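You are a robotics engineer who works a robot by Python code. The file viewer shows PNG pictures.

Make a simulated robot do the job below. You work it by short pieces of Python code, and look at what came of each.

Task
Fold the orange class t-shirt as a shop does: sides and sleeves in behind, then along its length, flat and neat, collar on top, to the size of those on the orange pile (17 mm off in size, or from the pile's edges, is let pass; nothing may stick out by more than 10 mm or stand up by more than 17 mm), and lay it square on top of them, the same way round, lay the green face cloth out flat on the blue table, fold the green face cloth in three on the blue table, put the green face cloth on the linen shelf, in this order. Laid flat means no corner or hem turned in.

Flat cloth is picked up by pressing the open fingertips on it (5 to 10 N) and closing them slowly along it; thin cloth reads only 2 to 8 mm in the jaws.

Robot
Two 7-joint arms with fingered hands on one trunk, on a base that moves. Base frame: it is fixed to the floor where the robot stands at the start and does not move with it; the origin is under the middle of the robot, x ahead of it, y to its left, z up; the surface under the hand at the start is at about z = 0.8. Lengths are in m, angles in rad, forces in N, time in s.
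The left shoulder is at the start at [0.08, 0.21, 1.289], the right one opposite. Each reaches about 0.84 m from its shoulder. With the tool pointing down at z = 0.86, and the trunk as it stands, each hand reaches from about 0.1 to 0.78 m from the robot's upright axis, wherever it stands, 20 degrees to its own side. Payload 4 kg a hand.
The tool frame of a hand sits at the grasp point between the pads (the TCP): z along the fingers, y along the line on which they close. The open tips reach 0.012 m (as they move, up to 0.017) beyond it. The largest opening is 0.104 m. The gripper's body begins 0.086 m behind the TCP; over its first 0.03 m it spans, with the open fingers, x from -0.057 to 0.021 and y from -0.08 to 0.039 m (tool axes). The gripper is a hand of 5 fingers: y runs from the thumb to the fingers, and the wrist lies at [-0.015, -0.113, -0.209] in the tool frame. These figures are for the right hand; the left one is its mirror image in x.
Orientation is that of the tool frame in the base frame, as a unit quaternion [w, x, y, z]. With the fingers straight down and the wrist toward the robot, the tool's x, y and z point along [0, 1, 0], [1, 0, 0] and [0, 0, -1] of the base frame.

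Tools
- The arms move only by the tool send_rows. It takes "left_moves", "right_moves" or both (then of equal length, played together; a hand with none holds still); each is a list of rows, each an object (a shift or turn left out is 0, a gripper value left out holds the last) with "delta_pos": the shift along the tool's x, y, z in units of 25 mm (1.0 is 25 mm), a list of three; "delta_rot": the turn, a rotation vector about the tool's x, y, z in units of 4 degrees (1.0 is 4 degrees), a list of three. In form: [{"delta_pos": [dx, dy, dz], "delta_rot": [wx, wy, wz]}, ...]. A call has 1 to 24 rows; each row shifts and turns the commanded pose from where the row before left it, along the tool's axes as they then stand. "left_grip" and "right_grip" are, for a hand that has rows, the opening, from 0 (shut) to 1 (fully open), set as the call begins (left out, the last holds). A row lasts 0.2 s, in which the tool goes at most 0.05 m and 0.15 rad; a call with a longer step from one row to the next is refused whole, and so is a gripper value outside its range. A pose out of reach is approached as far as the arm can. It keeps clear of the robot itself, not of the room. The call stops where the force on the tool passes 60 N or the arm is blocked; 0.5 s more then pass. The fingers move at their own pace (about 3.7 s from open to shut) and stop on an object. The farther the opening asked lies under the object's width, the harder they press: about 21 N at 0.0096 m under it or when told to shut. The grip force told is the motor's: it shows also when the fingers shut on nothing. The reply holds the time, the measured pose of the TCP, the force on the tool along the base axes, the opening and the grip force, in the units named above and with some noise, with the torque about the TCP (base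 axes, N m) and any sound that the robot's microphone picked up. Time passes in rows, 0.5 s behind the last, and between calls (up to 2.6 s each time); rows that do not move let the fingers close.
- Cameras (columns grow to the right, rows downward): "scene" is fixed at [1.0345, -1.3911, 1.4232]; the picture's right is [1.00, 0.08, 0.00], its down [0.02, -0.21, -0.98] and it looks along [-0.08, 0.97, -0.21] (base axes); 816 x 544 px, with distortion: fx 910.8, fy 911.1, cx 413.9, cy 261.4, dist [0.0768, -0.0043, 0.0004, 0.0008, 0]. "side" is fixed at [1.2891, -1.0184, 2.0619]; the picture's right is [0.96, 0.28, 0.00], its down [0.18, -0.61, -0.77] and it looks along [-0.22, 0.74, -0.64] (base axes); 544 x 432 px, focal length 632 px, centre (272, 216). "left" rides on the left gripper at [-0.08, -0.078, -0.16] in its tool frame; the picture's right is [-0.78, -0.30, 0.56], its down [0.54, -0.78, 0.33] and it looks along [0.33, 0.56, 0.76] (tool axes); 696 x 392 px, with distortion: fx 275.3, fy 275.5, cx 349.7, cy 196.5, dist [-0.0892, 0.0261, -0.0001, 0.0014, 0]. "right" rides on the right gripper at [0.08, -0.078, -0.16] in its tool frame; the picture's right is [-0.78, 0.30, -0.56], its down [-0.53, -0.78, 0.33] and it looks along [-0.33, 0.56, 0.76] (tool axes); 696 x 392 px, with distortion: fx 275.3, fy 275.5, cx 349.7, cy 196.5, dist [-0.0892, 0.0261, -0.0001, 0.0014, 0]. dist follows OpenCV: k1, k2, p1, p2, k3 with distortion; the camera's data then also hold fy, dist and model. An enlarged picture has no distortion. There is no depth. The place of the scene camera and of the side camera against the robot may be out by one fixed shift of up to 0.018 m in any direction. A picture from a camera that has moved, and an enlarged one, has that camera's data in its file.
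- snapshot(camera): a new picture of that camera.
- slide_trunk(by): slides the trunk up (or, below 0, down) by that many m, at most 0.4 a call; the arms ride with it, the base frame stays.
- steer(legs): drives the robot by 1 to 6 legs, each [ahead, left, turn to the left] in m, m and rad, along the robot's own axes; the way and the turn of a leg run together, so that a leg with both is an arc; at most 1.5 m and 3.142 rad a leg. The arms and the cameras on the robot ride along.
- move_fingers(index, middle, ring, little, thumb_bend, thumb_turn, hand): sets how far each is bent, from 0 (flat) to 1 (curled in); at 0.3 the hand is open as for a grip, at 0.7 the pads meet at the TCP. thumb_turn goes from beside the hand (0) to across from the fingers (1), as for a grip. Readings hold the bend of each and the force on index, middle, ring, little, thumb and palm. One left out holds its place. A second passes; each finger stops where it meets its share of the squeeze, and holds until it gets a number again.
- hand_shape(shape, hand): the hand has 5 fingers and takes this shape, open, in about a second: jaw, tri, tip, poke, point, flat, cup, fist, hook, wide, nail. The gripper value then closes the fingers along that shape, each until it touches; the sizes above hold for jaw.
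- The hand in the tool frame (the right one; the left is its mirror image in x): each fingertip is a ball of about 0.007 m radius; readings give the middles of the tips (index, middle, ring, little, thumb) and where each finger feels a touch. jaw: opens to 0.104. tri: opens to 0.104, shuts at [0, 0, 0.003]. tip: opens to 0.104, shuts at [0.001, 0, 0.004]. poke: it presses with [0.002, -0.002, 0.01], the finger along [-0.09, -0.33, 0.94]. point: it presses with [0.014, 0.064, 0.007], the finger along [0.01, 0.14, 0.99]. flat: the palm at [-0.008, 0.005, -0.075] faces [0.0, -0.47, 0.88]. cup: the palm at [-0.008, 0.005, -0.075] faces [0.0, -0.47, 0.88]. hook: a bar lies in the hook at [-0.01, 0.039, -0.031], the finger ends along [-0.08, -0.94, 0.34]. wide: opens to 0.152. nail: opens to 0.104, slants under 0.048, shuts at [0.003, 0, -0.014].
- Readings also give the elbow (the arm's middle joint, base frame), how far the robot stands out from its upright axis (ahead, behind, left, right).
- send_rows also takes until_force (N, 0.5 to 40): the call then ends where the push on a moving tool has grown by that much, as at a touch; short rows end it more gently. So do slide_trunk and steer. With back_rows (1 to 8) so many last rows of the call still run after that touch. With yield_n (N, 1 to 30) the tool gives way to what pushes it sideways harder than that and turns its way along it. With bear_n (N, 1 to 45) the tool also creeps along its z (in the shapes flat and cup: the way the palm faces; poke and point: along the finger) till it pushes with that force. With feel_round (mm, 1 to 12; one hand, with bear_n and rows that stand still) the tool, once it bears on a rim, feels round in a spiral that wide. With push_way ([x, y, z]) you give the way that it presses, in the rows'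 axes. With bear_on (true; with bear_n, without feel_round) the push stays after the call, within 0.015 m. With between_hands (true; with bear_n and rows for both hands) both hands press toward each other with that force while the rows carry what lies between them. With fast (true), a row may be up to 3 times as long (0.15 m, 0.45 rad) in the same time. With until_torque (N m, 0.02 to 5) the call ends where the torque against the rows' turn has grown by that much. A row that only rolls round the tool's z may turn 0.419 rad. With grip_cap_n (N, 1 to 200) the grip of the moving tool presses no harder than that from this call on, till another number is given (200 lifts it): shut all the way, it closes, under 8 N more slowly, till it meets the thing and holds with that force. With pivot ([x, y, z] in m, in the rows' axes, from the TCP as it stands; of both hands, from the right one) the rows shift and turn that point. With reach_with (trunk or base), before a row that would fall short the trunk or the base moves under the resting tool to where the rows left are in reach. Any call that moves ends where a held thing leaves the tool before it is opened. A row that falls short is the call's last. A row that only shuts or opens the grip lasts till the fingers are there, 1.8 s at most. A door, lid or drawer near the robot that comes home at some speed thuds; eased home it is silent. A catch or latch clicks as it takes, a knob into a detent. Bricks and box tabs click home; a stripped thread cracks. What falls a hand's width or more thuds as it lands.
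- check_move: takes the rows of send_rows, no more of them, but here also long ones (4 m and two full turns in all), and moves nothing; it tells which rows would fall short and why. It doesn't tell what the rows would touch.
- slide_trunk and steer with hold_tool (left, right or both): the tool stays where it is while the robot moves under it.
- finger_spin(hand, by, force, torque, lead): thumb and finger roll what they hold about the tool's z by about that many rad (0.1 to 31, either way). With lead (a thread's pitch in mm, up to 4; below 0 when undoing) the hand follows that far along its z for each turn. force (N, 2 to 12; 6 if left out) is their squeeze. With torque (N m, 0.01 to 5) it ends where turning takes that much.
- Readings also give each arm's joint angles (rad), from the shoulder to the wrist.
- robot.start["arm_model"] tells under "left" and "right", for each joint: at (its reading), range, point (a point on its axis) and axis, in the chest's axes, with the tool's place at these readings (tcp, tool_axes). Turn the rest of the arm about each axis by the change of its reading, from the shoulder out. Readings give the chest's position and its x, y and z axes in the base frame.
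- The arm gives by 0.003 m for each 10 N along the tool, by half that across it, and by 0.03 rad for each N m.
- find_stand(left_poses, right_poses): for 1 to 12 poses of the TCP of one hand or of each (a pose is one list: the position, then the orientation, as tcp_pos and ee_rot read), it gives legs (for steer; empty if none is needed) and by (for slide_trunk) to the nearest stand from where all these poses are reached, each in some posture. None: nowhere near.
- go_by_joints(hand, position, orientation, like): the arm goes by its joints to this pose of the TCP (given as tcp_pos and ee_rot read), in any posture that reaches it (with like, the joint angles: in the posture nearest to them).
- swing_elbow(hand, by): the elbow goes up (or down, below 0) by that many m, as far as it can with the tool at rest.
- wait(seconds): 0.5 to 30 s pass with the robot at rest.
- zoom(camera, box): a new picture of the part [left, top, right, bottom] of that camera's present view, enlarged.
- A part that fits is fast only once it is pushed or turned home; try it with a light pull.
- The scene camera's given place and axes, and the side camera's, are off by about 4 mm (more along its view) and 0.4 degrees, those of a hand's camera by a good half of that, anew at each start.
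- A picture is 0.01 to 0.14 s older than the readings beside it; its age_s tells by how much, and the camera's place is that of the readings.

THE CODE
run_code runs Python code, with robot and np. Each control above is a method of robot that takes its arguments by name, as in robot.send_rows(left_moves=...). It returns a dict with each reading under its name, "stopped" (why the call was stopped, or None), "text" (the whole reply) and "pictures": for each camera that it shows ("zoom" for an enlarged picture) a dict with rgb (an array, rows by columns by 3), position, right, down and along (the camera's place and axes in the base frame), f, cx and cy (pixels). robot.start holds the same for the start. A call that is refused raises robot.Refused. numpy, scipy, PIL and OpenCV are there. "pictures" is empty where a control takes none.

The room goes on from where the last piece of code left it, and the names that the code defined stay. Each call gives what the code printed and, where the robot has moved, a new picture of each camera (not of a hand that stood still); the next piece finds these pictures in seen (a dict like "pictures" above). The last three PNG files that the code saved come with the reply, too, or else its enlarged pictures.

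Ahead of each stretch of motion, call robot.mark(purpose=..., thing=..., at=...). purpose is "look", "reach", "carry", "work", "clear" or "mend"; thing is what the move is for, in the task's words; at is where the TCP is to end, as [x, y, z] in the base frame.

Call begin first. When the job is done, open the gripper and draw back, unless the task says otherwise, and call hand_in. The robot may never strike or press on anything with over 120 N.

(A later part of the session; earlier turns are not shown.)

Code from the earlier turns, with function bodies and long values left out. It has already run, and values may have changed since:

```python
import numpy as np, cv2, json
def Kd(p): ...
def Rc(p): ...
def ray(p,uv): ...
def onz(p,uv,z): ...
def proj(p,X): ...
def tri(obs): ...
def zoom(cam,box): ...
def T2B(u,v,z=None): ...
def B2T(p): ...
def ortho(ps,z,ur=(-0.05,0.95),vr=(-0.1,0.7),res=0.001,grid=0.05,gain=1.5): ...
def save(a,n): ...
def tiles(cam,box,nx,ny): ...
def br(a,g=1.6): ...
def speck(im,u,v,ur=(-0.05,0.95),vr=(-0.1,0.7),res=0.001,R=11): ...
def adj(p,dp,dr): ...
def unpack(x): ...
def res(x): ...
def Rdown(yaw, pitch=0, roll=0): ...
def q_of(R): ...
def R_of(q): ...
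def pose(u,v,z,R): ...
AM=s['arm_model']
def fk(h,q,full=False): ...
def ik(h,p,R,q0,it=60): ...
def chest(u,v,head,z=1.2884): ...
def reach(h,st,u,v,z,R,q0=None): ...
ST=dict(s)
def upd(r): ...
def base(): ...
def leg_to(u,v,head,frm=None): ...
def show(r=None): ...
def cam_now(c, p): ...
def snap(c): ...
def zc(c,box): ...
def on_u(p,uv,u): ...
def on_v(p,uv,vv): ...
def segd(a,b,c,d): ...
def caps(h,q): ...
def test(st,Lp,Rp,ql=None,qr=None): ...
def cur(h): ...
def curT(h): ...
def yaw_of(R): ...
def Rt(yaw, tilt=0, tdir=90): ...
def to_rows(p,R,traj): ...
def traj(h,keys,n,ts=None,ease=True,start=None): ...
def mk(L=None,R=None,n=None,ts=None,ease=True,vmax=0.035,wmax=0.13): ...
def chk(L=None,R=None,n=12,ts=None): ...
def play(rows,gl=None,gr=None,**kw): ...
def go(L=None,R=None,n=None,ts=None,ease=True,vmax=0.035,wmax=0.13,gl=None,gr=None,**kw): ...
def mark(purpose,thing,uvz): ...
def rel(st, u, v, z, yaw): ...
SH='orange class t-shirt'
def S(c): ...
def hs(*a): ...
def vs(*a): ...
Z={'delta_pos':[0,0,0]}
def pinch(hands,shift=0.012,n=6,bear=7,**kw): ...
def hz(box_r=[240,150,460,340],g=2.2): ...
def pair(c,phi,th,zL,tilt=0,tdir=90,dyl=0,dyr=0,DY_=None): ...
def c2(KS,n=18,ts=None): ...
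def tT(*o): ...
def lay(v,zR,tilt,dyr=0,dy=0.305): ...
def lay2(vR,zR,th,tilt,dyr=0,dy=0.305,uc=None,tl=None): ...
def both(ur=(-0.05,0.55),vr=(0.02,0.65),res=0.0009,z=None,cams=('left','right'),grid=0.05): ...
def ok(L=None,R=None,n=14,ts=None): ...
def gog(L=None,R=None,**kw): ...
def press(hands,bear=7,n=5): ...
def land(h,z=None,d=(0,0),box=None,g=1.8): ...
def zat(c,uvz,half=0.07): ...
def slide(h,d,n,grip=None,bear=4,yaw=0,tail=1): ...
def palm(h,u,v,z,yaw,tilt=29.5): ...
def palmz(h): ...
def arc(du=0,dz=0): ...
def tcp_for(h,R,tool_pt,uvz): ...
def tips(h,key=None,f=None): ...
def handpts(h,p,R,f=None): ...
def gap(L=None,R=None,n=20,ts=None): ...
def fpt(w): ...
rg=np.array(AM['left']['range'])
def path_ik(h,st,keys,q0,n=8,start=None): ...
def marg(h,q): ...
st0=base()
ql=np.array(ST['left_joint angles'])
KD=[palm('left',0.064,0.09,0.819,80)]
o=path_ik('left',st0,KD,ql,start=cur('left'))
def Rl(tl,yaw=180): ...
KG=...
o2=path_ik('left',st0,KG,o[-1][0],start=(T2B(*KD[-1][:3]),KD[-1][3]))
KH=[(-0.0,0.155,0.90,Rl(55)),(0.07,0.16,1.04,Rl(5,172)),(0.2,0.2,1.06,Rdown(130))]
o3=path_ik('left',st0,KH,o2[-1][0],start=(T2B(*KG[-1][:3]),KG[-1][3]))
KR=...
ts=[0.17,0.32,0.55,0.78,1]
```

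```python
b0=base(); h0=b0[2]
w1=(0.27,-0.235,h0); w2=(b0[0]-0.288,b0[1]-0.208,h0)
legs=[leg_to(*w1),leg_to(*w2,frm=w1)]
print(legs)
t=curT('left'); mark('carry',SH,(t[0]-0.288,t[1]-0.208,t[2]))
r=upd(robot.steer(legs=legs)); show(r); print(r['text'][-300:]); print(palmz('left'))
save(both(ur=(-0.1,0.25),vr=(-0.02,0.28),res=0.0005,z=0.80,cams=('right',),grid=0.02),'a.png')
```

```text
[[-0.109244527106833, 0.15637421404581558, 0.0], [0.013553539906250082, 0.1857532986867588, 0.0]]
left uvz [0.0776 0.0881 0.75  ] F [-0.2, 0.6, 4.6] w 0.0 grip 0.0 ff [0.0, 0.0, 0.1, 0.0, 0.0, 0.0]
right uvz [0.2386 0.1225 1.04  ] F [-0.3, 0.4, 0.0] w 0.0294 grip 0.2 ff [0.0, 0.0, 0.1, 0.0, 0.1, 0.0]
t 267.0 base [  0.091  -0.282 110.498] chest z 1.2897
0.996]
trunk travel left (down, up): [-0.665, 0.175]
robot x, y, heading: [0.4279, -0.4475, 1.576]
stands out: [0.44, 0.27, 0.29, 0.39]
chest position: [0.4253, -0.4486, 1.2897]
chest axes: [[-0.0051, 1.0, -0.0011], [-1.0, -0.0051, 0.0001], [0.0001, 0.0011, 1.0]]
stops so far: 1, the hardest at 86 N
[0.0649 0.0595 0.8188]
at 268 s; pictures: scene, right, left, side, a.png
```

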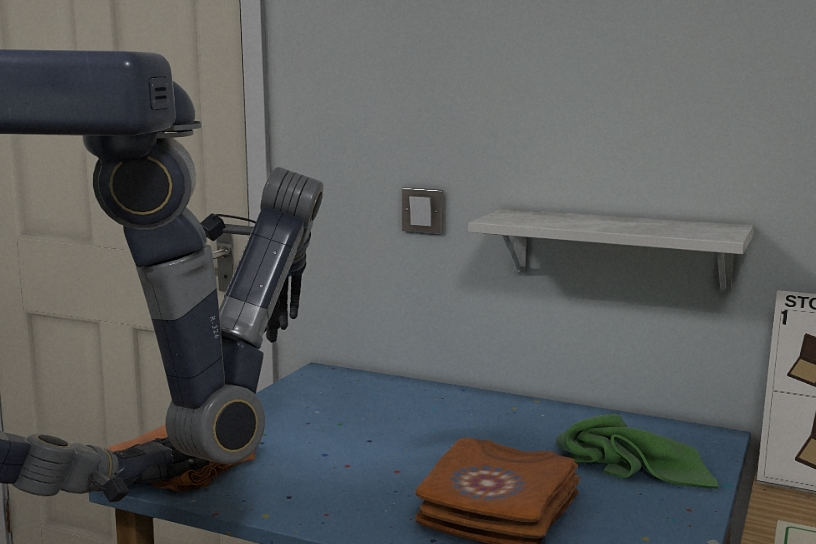

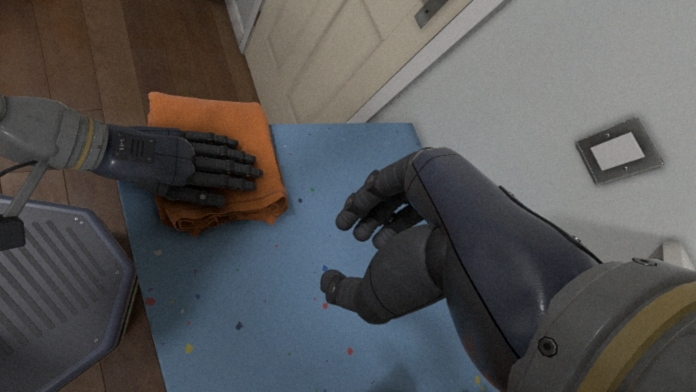

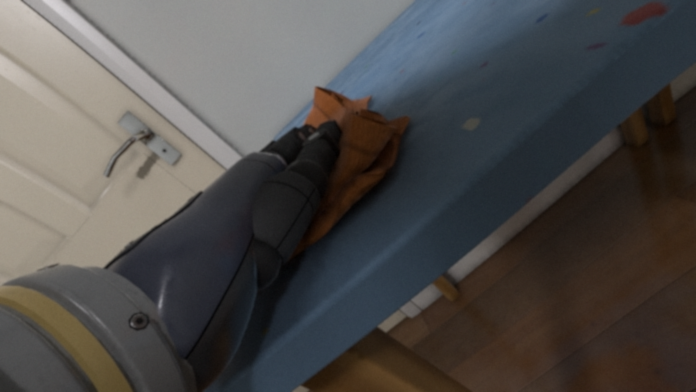

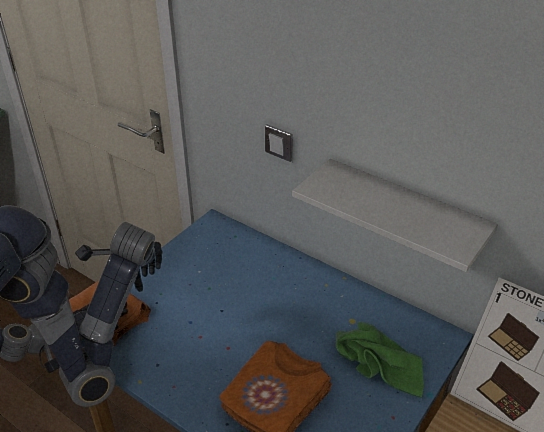

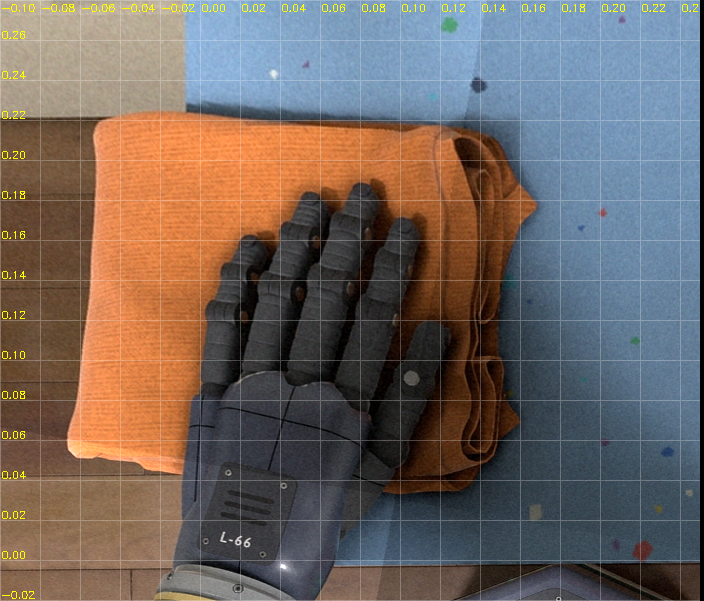

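```python
pz=palmz('left')
K=[palm('left',pz[0]-0.019,pz[1],pz[2],83.5)]
mark('carry',SH,K[-1][:3])
r=go(K,None,n=5,bear_n=4); show(r); pz=palmz('left'); print(pz)
mark('reach',SH,(-0.028,0.132,0.81))
K=[palm('left',pz[0],pz[1],0.86,83.5),(0.02,0.10,0.89,Rt(100,15,100))]
r=gog(K,None,ts=[0.4,1],vmax=0.03)
r=upd(robot.hand_shape(shape='jaw',hand='left')); show(r); print(tips('left'))
save(both(ur=(-0.1,0.25),vr=(-0.02,0.28),res=0.0005,z=0.815,cams=('left','right'),grid=0.02),'a.png')
```

```text
left uvz [0.0589 0.0908 0.7518] F [-1.5, 0.1, 2.5] w 0.0 grip 0.0 ff [0.0, 0.1, 0.0, 0.1, 0.0, 0.1]
right uvz [0.2394 0.1225 1.0398] F [-0.3, 1.5, 0.5] w 0.0294 grip 0.1 ff [0.0, 0.1, 0.0, 0.0, 0.1, 0.0]
t 269.3 base [  0.091  -0.282 110.498] chest z 1.2897
[0.0473 0.0595 0.8196]
left uvz [0.0178 0.0999 0.8888] F [1.4, 0.9, -1.0] w 0.0 grip 0.1 ff [0.1, 0.0, 0.0, 0.0, 0.0, 0.1]
right uvz [0.2393 0.1229 1.0397] F [0.4, 1.9, -0.4] w 0.0294 grip 0.0 ff [0.0, 0.0, 0.1, 0.0, 0.0, 0.0]
t 272.3 base [  0.091  -0.282 110.498] chest z 1.2896
left uvz [0.0177 0.0998 0.8881] F [1.3, 0.5, -0.6] w 0.1 grip 0.1 ff [0.0, 0.0, 0.0, 0.0, 0.0, 0.0]
right uvz [0.2394 0.1229 1.0396] F [0.5, 1.8, -0.4] w 0.0294 grip 0.1 ff [0.0, 0.0, 0.0, 0.0, 0.0, 0.0]
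t 273.2 base [  0.091  -0.282 110.498] chest z 1.2896
[[ 0.0135  0.1613  0.9032]
 [-0.0036  0.1587  0.9007]
 [-0.0198  0.1552  0.9058]
 [-0.0346  0.1431  0.9243]
 [ 0.0353  0.052   0.87  ]]
at 273 s; pictures: scene, left, side, a.png
```

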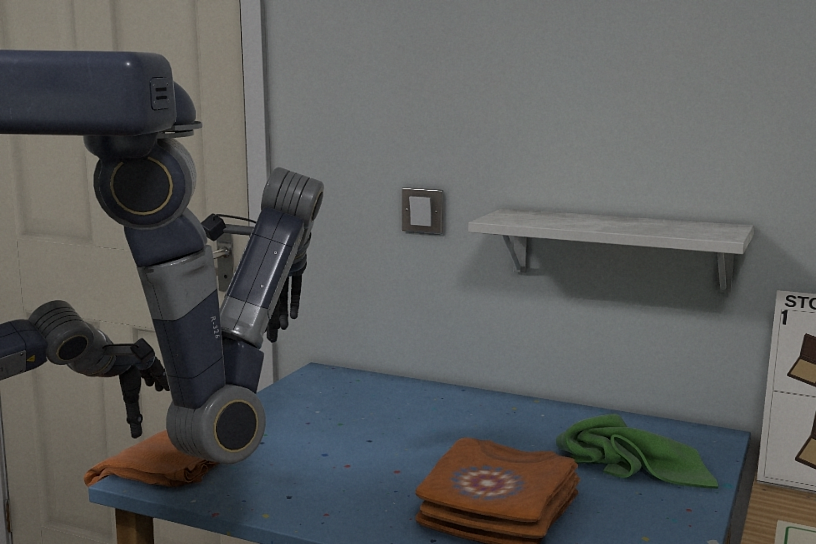

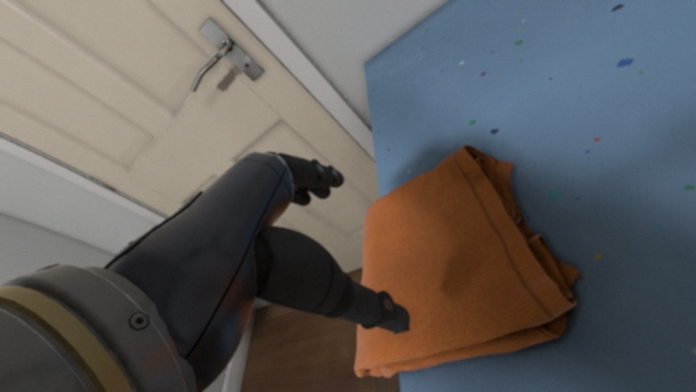

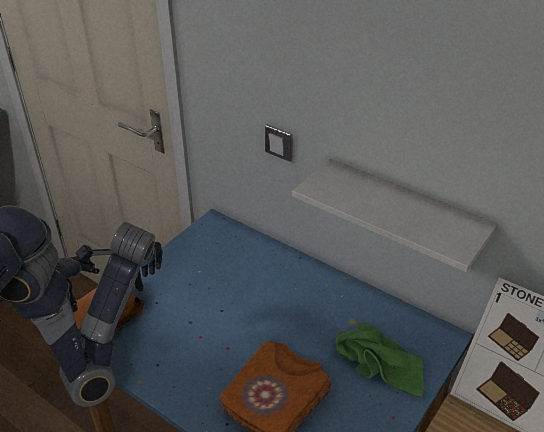

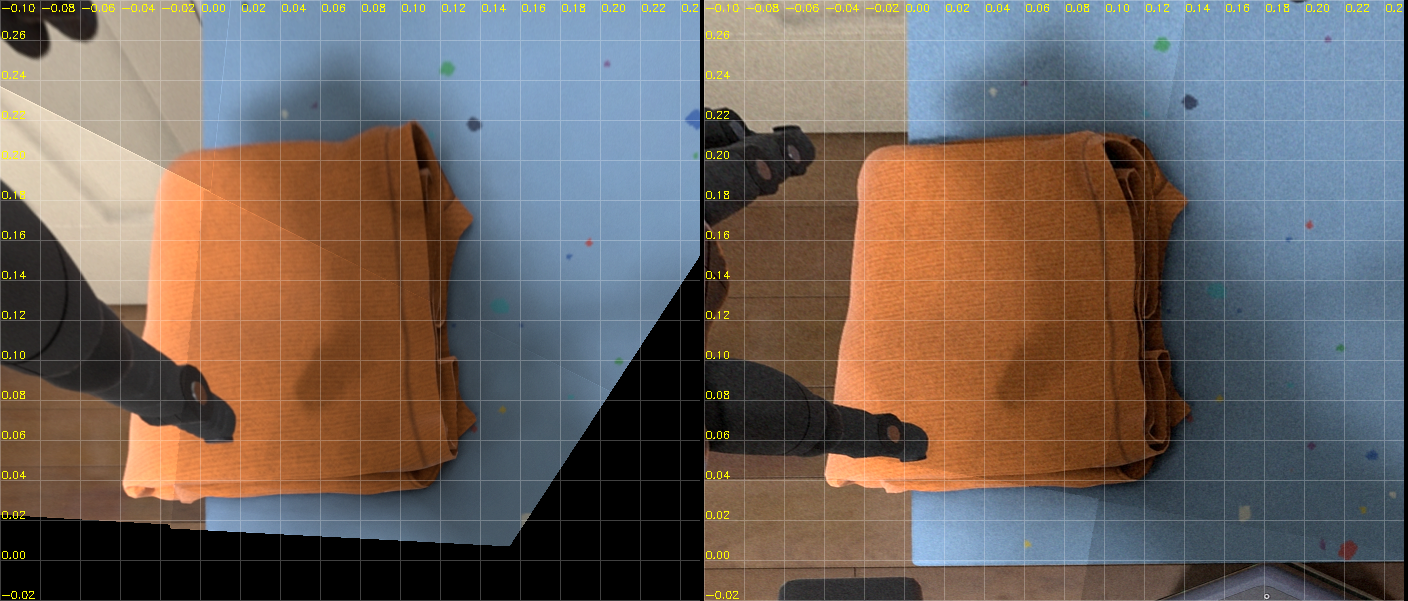

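```python
ps=zat('scene',(0.0,0.08,0.80),0.13); pl=zc('left',[300,240,480,392]); pd=zat('side',(0.0,0.1,0.8),0.13)
save(hs(br(ps['rgb'],2.2),br(pl['rgb'],1.8)),'a.png'); save(br(pd['rgb'],2.2),'b.png')
print(ps['rgb'].shape,pl['rgb'].shape)
```

```text
(542, 816, 3) (390, 696, 3)
at 273 s; pictures: a.png, b.png
```

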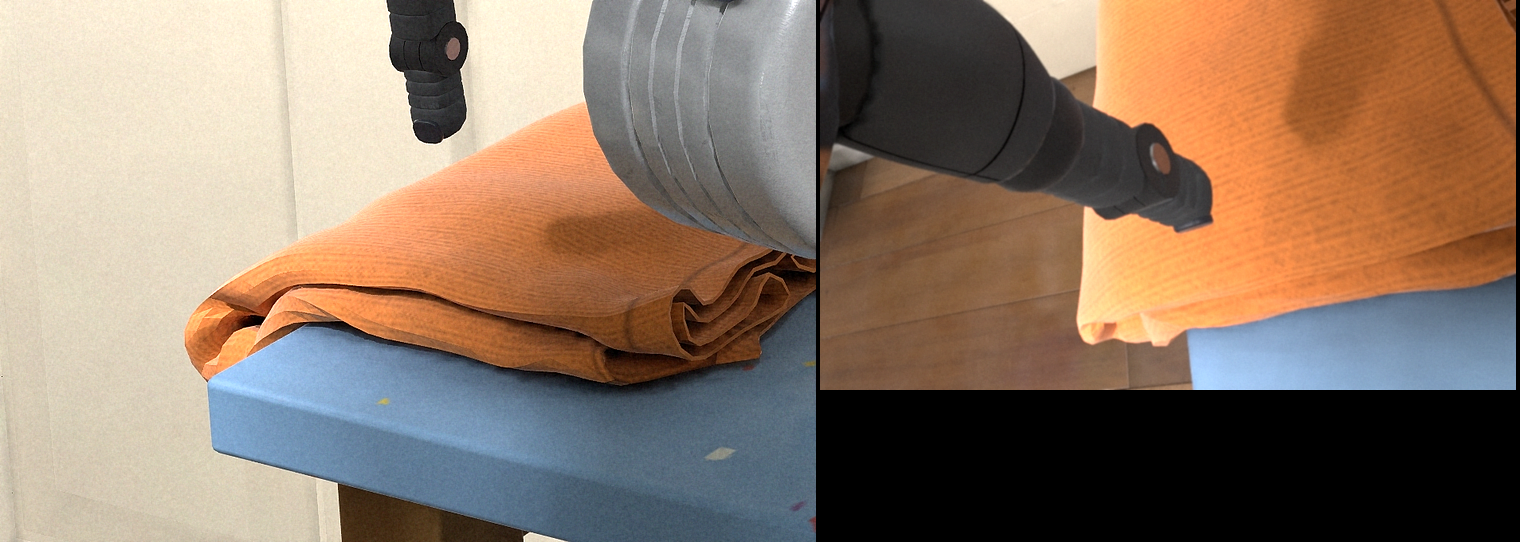

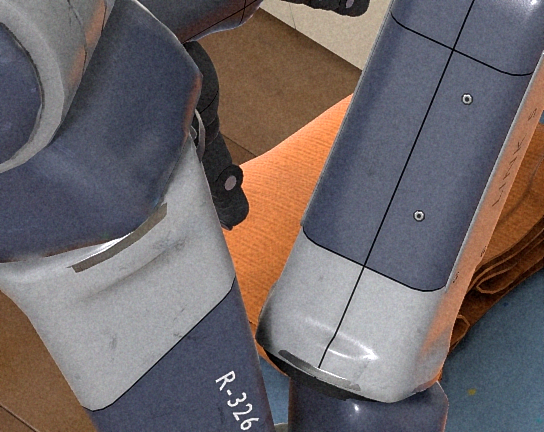

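```python
for px in [(186,335),(215,378),(215,292),(290,245)]: print(on_v(ps,px,0.042))
KG=[(-0.05,0.115,0.92,Rt(125,0,180)),(-0.13,0.128,0.885,Rl(42,165)),(-0.125,0.127,0.805,Rl(86))]
o2=path_ik('left',base(),KG+[(-0.028,0.127,0.803,Rl(86))],np.array(ST['left_joint angles']),start=cur('left'))
for q,e,el in o2[3::4]: print(np.round(q,2),round(e,4),np.round(el,2))
for p,R in traj('left',KG,12): print(np.round(np.array([B2T(p+R@np.array(f)) for f in ST['left_fingertips']])[[1,4]].ravel(),3))
print(ok(KG+[(-0.028,0.127,0.803,Rl(86))],None,n=20))
```

```text
[-0.0579  0.042   0.7836]
[-0.047   0.042   0.7711]
[-0.0441  0.042   0.8011]
[-0.0112  0.042   0.8233]
[ 1.11 -0.48 -1.67  1.76  2.28  1.1  -2.59] 0.0 [ 0.   -0.32  1.02]
[ 1.38 -0.65 -1.75  1.71  2.18  1.23 -2.62] 0.0 [ 0.05 -0.27  1.05]
[ 1.81 -0.87 -1.72  1.58  2.21  1.41 -2.68] 0.0 [ 0.07 -0.17  1.09]
[ 1.82 -1.1  -1.38  1.64  2.09  1.35 -2.57] 0.0772 [ 0.1  -0.15  1.16]
[ 1.82 -0.59 -1.41  1.46  2.51  1.88 -2.55] 0.2278 [-0.03 -0.24  1.01]
[ 1.82 -0.49 -1.31  1.46  2.81  1.81 -2.29] 0.1741 [ 0.06 -0.17  1.09]
[ 1.82 -0.49 -1.34  1.41  2.81  1.81 -2.25] 0.1575 [ 0.06 -0.17  1.08]
[ 1.82 -0.55 -1.38  1.31  2.81  1.74 -2.21] 0.1213 [ 0.06 -0.17  1.09]
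[-0.017  0.16   0.907  0.029  0.055  0.881]
[-0.035  0.161  0.914  0.021  0.059  0.893]
[-0.058  0.162  0.918  0.009  0.065  0.905]
[-0.083  0.161  0.918 -0.005  0.073  0.913]
[-0.115  0.157  0.906 -0.023  0.084  0.921]
[-0.151  0.149  0.882 -0.053  0.101  0.924]
[-0.175  0.137  0.855 -0.079  0.117  0.921]
[-0.171  0.127  0.829 -0.09   0.128  0.915]
[-0.159  0.123  0.803 -0.098  0.131  0.903]
[-0.147  0.12   0.778 -0.106  0.134  0.888]
[-0.135  0.118  0.757 -0.113  0.135  0.872]
[-0.125  0.116  0.742 -0.117  0.136  0.858]
['left hand would fall short: row 9, 10, 11, 12, 13, 14, 15, 16, 17, 18, 19, 20 (row 9: joint 1 at its end (1 is at the shoulder); short by 0.02 m and 0.227 rad; another posture of the arm reaches the last pose; with reach_with the robot looks for a place from which the rows are in reach)']
False
at 273 s; pictures: scene, side
```

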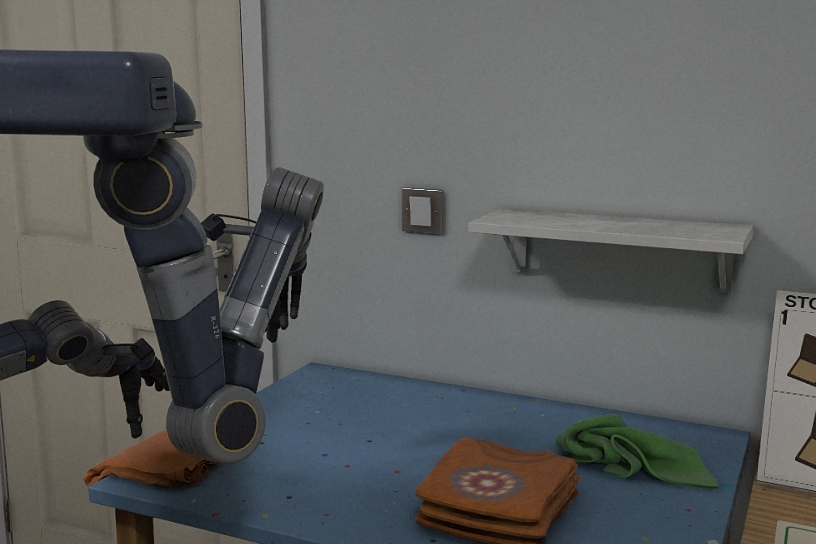

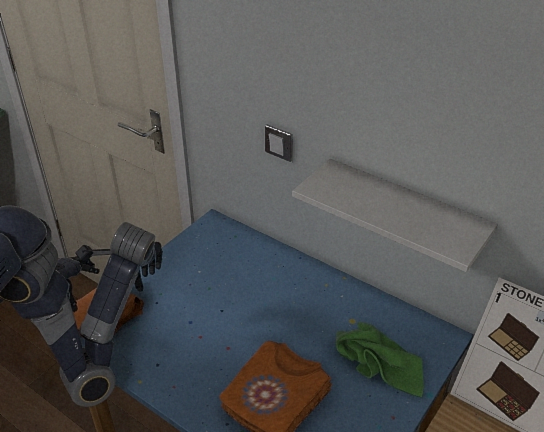

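```python
st=base(); qn=np.array(ST['left_joint angles']); print(qn)
def jpath(h,q0,q1,n=12,st=None,f=None):
    c,Rc_=chest(*(st or base()))
    for t in np.linspace(0,1,n+1):
        T,A,pts,axs=fk(h,q0+(q1-q0)*t,True); p=c+Rc_@T; R=Rc_@A
        P=np.array([B2T(x) for x in handpts(h,p,R,f)]); over=P[(P[:,0]>-0.08)&(P[:,1]>-0.03)]
        print(round(t,2),'tcp',np.round(B2T(p),3),'elb',np.round(B2T(c+Rc_@pts[3]),2),'min z over table',np.round(over[:,2].min(),3) if len(over) else None,'max u',np.round(P[:,0].max(),3))
qg,e,el=reach('left',st,-0.028,0.127,0.803,Rl(86),q0=np.array([0.5,0.65,-1.35,1.0,1.4,-1.2,1.4])); print(qg,e,el)
qp,e,el=reach('left',st,-0.14,0.127,0.83,Rl(80),q0=qg); print(qp,e,el)
jpath('left',qn,qp)
```

```text
[ 0.714 -0.321 -1.45   1.738  2.316  0.911 -2.487]
[ 0.3689  0.6483 -1.2231  0.7656  1.6084 -1.2272  1.2717] 0.00016688072352764475 [-0.2636 -0.1637  1.046 ]
[ 0.5619  0.7703 -1.2517  0.788   1.5449 -1.3896  1.2409] 1.284280835886562e-05 [-0.3068 -0.1738  1.0696]
0.0 tcp [0.02  0.1   0.888] elb [-0.06 -0.35  1.  ] min z over table 0.87 max u 0.119
0.08 tcp [0.018 0.14  0.894] elb [-0.08 -0.33  1.  ] min z over table 0.87 max u 0.105
0.17 tcp [0.022 0.17  0.9  ] elb [-0.1  -0.32  0.99] min z over table 0.874 max u 0.089
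0.25 tcp [0.031 0.191 0.905] elb [-0.13 -0.31  0.99] min z over table 0.88 max u 0.067
0.33 tcp [0.039 0.2   0.905] elb [-0.15 -0.29  0.99] min z over table 0.884 max u 0.068
0.42 tcp [0.045 0.201 0.9  ] elb [-0.17 -0.28  0.99] min z over table 0.886 max u 0.072
0.5 tcp [0.044 0.195 0.889] elb [-0.2  -0.26  1.  ] min z over table 0.871 max u 0.067
0.58 tcp [0.034 0.185 0.876] elb [-0.22 -0.25  1.  ] min z over table 0.842 max u 0.052
0.67 tcp [0.014 0.173 0.862] elb [-0.24 -0.23  1.01] min z over table 0.811 max u 0.027
0.75 tcp [-0.014  0.161  0.848] elb [-0.26 -0.22  1.02] min z over table 0.785 max u -0.004
0.83 tcp [-0.05   0.15   0.838] elb [-0.28 -0.2   1.04] min z over table 0.772 max u -0.041
0.92 tcp [-0.093  0.139  0.831] elb [-0.29 -0.19  1.05] min z over table None max u -0.082
1.0 tcp [-0.14   0.127  0.83 ] elb [-0.31 -0.17  1.07] min z over table None max u -0.126
at 273 s; pictures: none, as the robot has not moved
```

```python
K1=[(-0.09,0.10,0.96,Rt(108,10,108))]
o=path_ik('left',st,K1,qn,start=cur('left')); q1=o[-1][0]; print(q1,o[-1][1],ok(K1,None))
qp,e,el=reach('left',st,-0.15,0.127,0.93,Rl(62),q0=qg); print(qp,e,el)
jpath('left',q1,qp)
o=path_ik('left',st,[(-0.13,0.127,0.83,Rl(82)),(-0.028,0.127,0.803,Rl(86))],qp,start=(T2B(-0.15,0.127,0.93),Rl(62)))
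for q,e,el in o[3::4]: print(np.round(q,2),round(e,4),np.round(el,2))
```

```text
[ 1.1427 -0.2776 -1.6359  2.0144  2.5908  1.2312 -2.8383] 2.844238462850094e-05 True
[ 0.6931  0.9468 -1.3543  1.3093  1.3465 -1.5116  1.7445] 2.9573652456965896e-05 [-0.3515 -0.1799  1.1105]
0.0 tcp [-0.09  0.1   0.96] elb [-0.05 -0.31  1.  ] min z over table 0.946 max u 0.018
0.08 tcp [-0.115  0.146  0.981] elb [-0.08 -0.31  0.99] min z over table 1.091 max u -0.001
0.17 tcp [-0.124  0.185  1.013] elb [-0.11 -0.31  0.99] min z over table 1.105 max u -0.017
0.25 tcp [-0.114  0.212  1.047] elb [-0.14 -0.3   0.99] min z over table 1.017 max u -0.029
0.33 tcp [-0.088  0.226  1.074] elb [-0.17 -0.29  0.99] min z over table 1.046 max u -0.043
0.42 tcp [-0.056  0.225  1.086] elb [-0.2  -0.28  1.  ] min z over table 1.062 max u -0.019
0.5 tcp [-0.025  0.213  1.082] elb [-0.23 -0.27  1.01] min z over table 1.065 max u 0.005
0.58 tcp [-0.006  0.195  1.063] elb [-0.26 -0.26  1.02] min z over table 1.041 max u 0.015
0.67 tcp [-0.001  0.175  1.035] elb [-0.28 -0.25  1.03] min z over table 0.994 max u 0.01
0.75 tcp [-0.014  0.157  1.002] elb [-0.3  -0.23  1.05] min z over table 0.944 max u -0.007
0.83 tcp [-0.044  0.144  0.97 ] elb [-0.32 -0.21  1.07] min z over table 0.904 max u -0.034
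0.92 tcp [-0.09   0.135  0.945] elb [-0.34 -0.2   1.09] min z over table 0.993 max u -0.071
1.0 tcp [-0.15   0.127  0.93 ] elb [-0.35 -0.18  1.11] min z over table None max u -0.121
[ 0.66  0.82 -1.33  1.05  1.43 -1.41  1.48] 0.0 [-0.33 -0.19  1.08]
[ 0.55  0.76 -1.25  0.77  1.58 -1.39  1.23] 0.0 [-0.3  -0.17  1.07]
[ 0.47  0.71 -1.24  0.73  1.6  -1.32  1.21] 0.0002 [-0.29 -0.17  1.06]
[ 0.37  0.65 -1.23  0.76  1.61 -1.23  1.27] 0.0 [-0.26 -0.16  1.05]
at 273 s; pictures: scene, side
```

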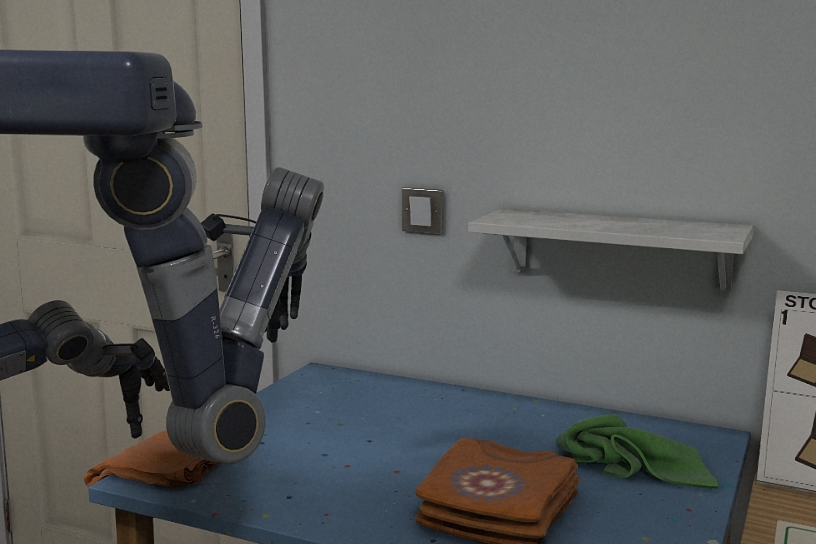

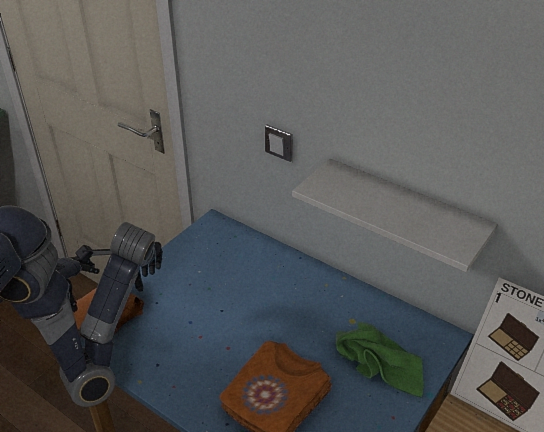

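```python
mark('reach',SH,(-0.028,0.127,0.803))
r=gog(K1,None)
P=pose(-0.15,0.127,0.93,Rl(62))
r=upd(robot.go_by_joints(hand='left',position=P[:3],orientation=P[3:],like=[float(x) for x in qp])); show(r); print(ST['left_joint angles'])
r=gog([(-0.135,0.127,0.85,Rl(78)),(-0.11,0.127,0.803,Rl(86))],None,vmax=0.025)
print(tips('left'))
pl=zc('left',[250,80,600,392]); ps=zat('scene',(-0.04,0.1,0.80),0.16)
save(hs(br(pl['rgb'],1.7),br(ps['rgb'],2.2)),'a.png')
```

```text
left uvz [-0.0901  0.099   0.9603] F [-2.0, -1.2, -0.6] w 0.104 grip 0.1 ff [0.0, 0.1, 0.0, 0.0, 0.1, 0.0]
right uvz [0.2393 0.1228 1.0397] F [0.3, 1.9, 0.2] w 0.0294 grip 0.2 ff [0.1, 0.0, 0.0, 0.0, 0.0, 0.0]
t 274.6 base [  0.091  -0.282 110.498] chest z 1.2896
left uvz [-0.1506  0.1269  0.9299] F [-1.6, 0.0, 1.1] w 0.104 grip 0.0 ff [0.0, 0.0, 0.1, 0.1, 0.0, 0.0]
right uvz [0.2386 0.1225 1.04  ] F [-0.7, 1.7, -0.2] w 0.0294 grip 0.1 ff [0.0, 0.0, 0.0, 0.0, 0.0, 0.1]
t 280.4 base [  0.091  -0.282 110.498] chest z 1.2896
[0.702, 0.977, -1.403, 1.326, 1.379, -1.478, 1.768]
left uvz [-0.1092  0.1272  0.803 ] F [-2.8, 1.1, 0.8] w 0.104 grip 0.0 ff [0.0, 0.0, 0.0, 0.0, 0.1, 0.0]
right uvz [0.2387 0.1227 1.0399] F [-1.0, 1.7, -0.4] w 0.0294 grip 0.0 ff [0.1, 0.1, 0.0, 0.0, 0.0, 0.0]
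t 282.4 base [  0.091  -0.282 110.498] chest z 1.2899
[[-0.1106  0.1333  0.7438]
 [-0.1093  0.1168  0.7432]
 [-0.1135  0.0995  0.7441]
 [-0.1319  0.0842  0.7472]
 [-0.1032  0.1271  0.8633]]
at 282 s; pictures: scene, left, side, a.png
```

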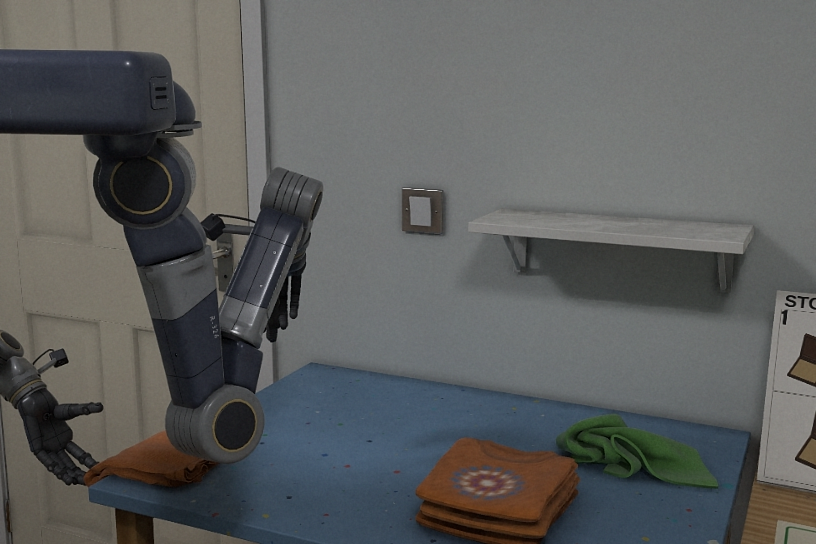

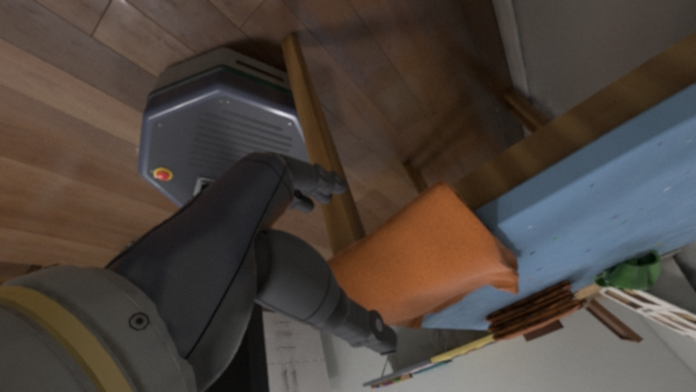

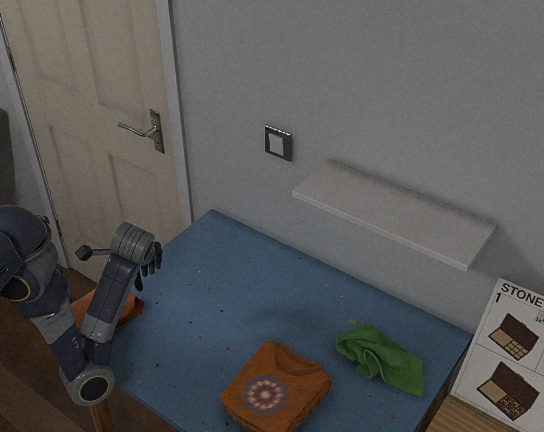

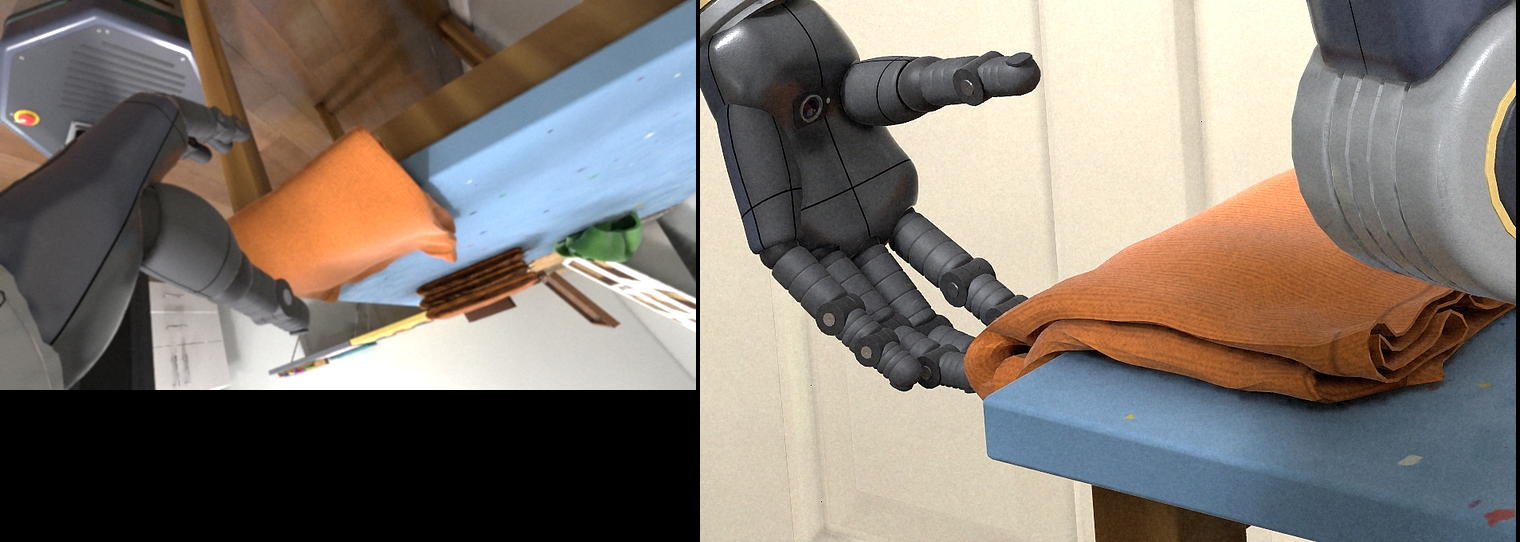

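```python
p=snap('left')
for u in(-0.03,-0.04,-0.05):
    print(u,[np.round(on_u(p,px,u),3) for px in [(442,183),(400,211),(365,238),(332,258)]])
print('table edge',[np.round(on_u(p,px,-0.008),3) for px in [(495,228),(600,165),(478,210),(600,140)]])
print('apron',[np.round(on_u(p,px,0.015),3) for px in [(455,184),(560,115)]])
im=br(pl['rgb'],1.7).copy()
for u,z in ((-0.008,0.799),(-0.008,0.774)):
    c=proj(pl,[T2B(u,v,z) for v in np.linspace(0.0,0.4,20)]); cv2.polylines(im,[c.astype(np.int32)],False,(0,255,0),1)
save(im,'a.png')
```

```text
-0.03 [array([-0.03 ,  0.196,  0.748]), array([-0.03 ,  0.148,  0.75 ]), array([-0.03 ,  0.101,  0.755]), array([-0.03 ,  0.055,  0.755])]
-0.04 [array([-0.04 ,  0.197,  0.754]), array([-0.04 ,  0.15 ,  0.756]), array([-0.04 ,  0.106,  0.761]), array([-0.04 ,  0.062,  0.761])]
-0.05 [array([-0.05 ,  0.197,  0.761]), array([-0.05 ,  0.153,  0.762]), array([-0.05 ,  0.111,  0.767]), array([-0.05 ,  0.069,  0.767])]
table edge [array([-0.008,  0.213,  0.803]), array([-0.008,  0.307,  0.8  ]), array([-0.008,  0.21 ,  0.78 ]), array([-0.008,  0.321,  0.782])]
apron [array([0.015, 0.205, 0.731]), array([0.015, 0.327, 0.728])]
at 282 s; pictures: a.png
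```

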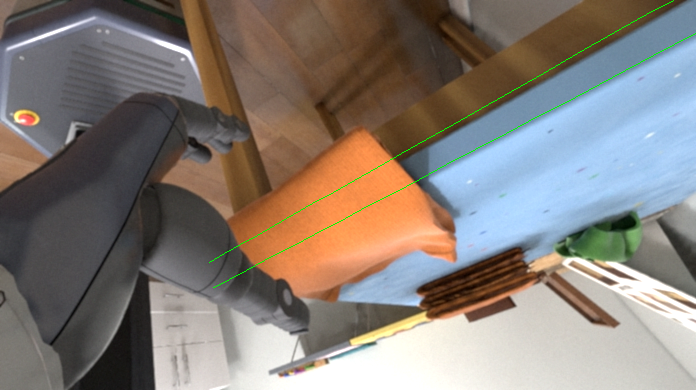

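```python
K=[(-0.075,0.125,0.795,Rl(86)),(-0.019,0.125,0.795,Rl(86))]
r=go(K,None,vmax=0.018); show(r); print(tips('left'))
im1=br(zat('scene',(-0.04,0.1,0.80),0.13)['rgb'],2.2); im1l=br(zc('left',[250,80,600,392])['rgb'],1.7)
K=[(-0.022,0.125,0.798,Rl(86)),(-0.031,0.125,0.805,Rl(86)),(-0.034,0.125,0.815,Rl(86))]
r=go(K,None,n=10,ease=False,gl=0.045/0.104); show(r); print(tips('left'))
im2=br(zat('scene',(-0.04,0.1,0.80),0.13)['rgb'],2.2); im2l=br(zc('left',[250,80,600,392])['rgb'],1.7)
save(hs(im1l,im1),'a.png'); save(hs(im2l,im2),'b.png')
```

```text
left uvz [-0.0185  0.1254  0.7948] F [-3.1, 2.2, -0.4] w 0.104 grip 0.1 ff [0.0, 0.0, 0.0, 0.1, 0.1, 0.0]
right uvz [0.2389 0.1227 1.0398] F [-1.0, 1.6, -0.3] w 0.0294 grip 0.1 ff [0.1, 0.0, 0.0, 0.1, 0.0, 0.1]
t 284.4 base [  0.091  -0.282 110.498] chest z 1.29
[[-0.02    0.1315  0.7355]
 [-0.0185  0.115   0.735 ]
 [-0.0225  0.0976  0.7359]
 [-0.0407  0.0822  0.7391]
 [-0.0124  0.1255  0.8551]]
left uvz [-0.0342  0.1247  0.8153] F [-1.3, 2.0, -0.2] w 0.0451 grip 0.0 ff [0.1, 0.0, 0.0, 0.0, 0.1, 0.0]
right uvz [0.2388 0.1226 1.0399] F [-0.9, 1.8, -0.2] w 0.0294 grip 0.1 ff [0.0, 0.0, 0.1, 0.0, 0.0, 0.0]
t 286.8 base [  0.091  -0.282 110.498] chest z 1.29
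[[-0.0323  0.1314  0.7851]
 [-0.0316  0.1136  0.7846]
 [-0.0368  0.0977  0.7845]
 [-0.0486  0.0819  0.7838]
 [-0.0291  0.1251  0.8454]]
at 287 s; pictures: scene, left, side, a.png, b.png
```

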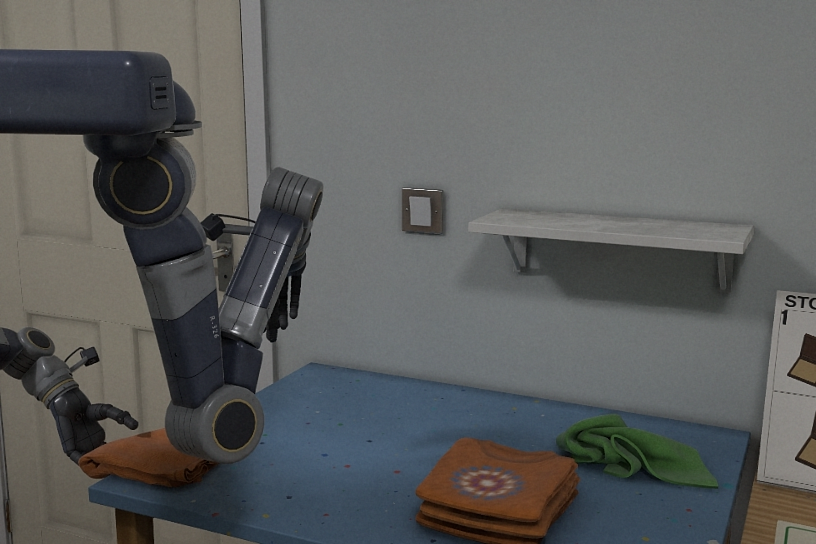

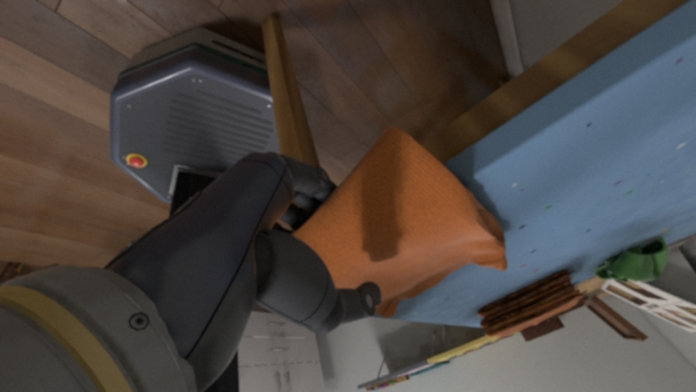

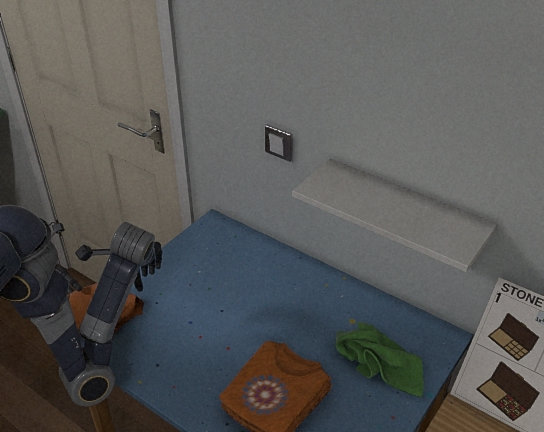

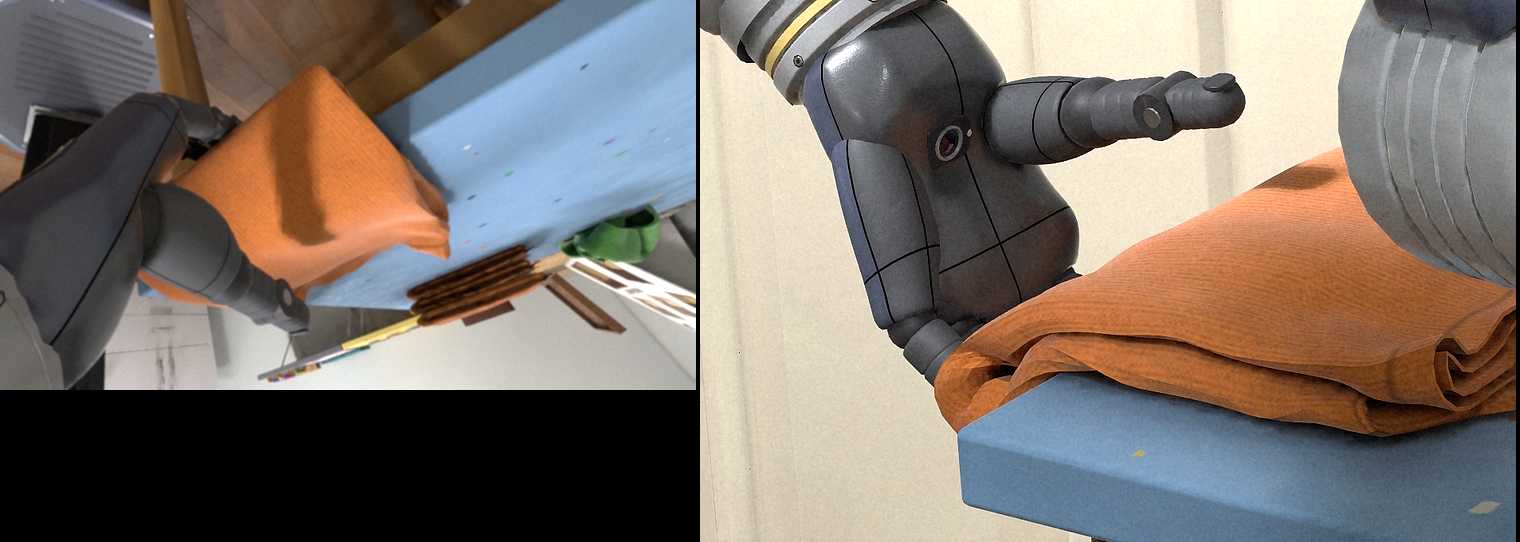

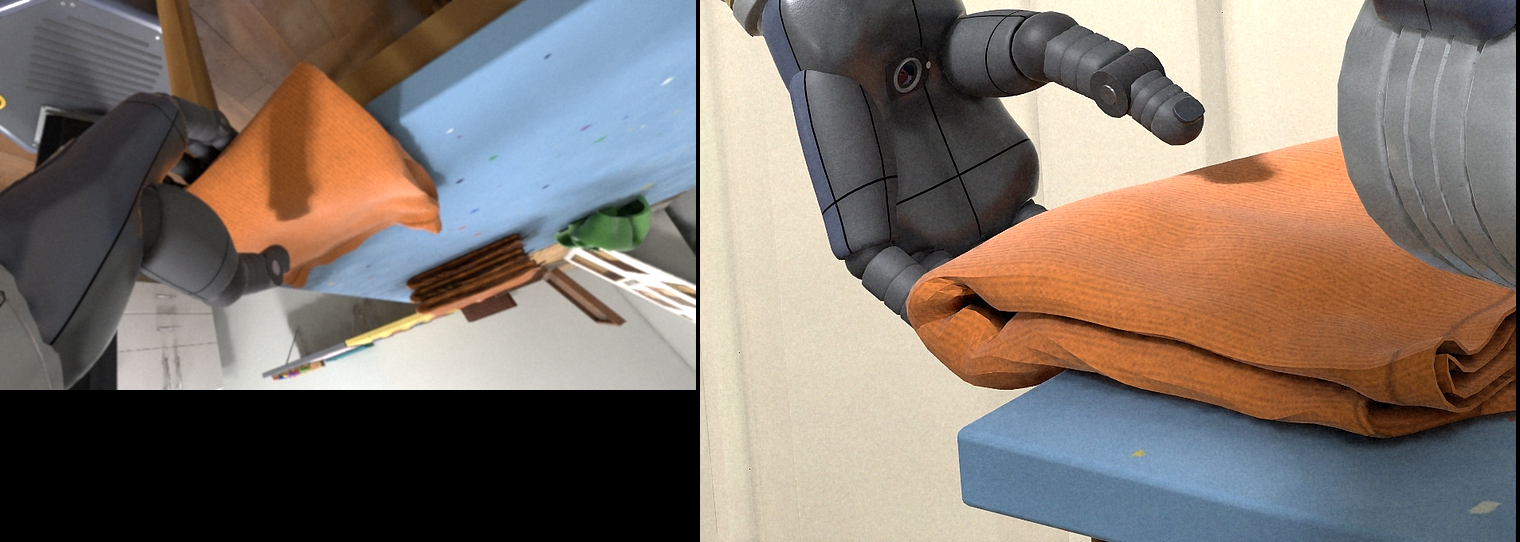

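```python
K=[(-0.029,0.124,0.807,Rl(86))]
rows=mk(K,None,n=8,ease=False); rows['left_moves']+=[Z]*3
r=play(rows,gl=0.0); show(r); print(tips('left'))
save(hs(br(zc('left',[250,80,600,392])['rgb'],1.7),br(zat('scene',(-0.04,0.1,0.80),0.13)['rgb'],2.2)),'a.png')
save(both(ur=(-0.1,0.25),vr=(-0.02,0.28),res=0.0005,z=0.81,cams=('right',),grid=0.02),'b.png')
```

```text
left uvz [-0.0299  0.1246  0.8074] F [-1.5, 1.1, 0.6] w 0.0 grip 21.0 ff [0.0, 0.0, 0.1, 0.1, 0.1, 0.0]
right uvz [0.2389 0.1226 1.0399] F [-0.9, 1.7, -0.2] w 0.0294 grip 0.0 ff [0.0, 0.1, 0.0, 0.0, 0.1, 0.0]
t 289.6 base [  0.091  -0.282 110.498] chest z 1.29
[[-0.0246  0.1314  0.8029]
 [-0.0248  0.1117  0.8042]
 [-0.03    0.0967  0.8085]
 [-0.0416  0.0813  0.807 ]
 [-0.025   0.1235  0.8203]]
at 290 s; pictures: scene, left, side, a.png, b.png
```

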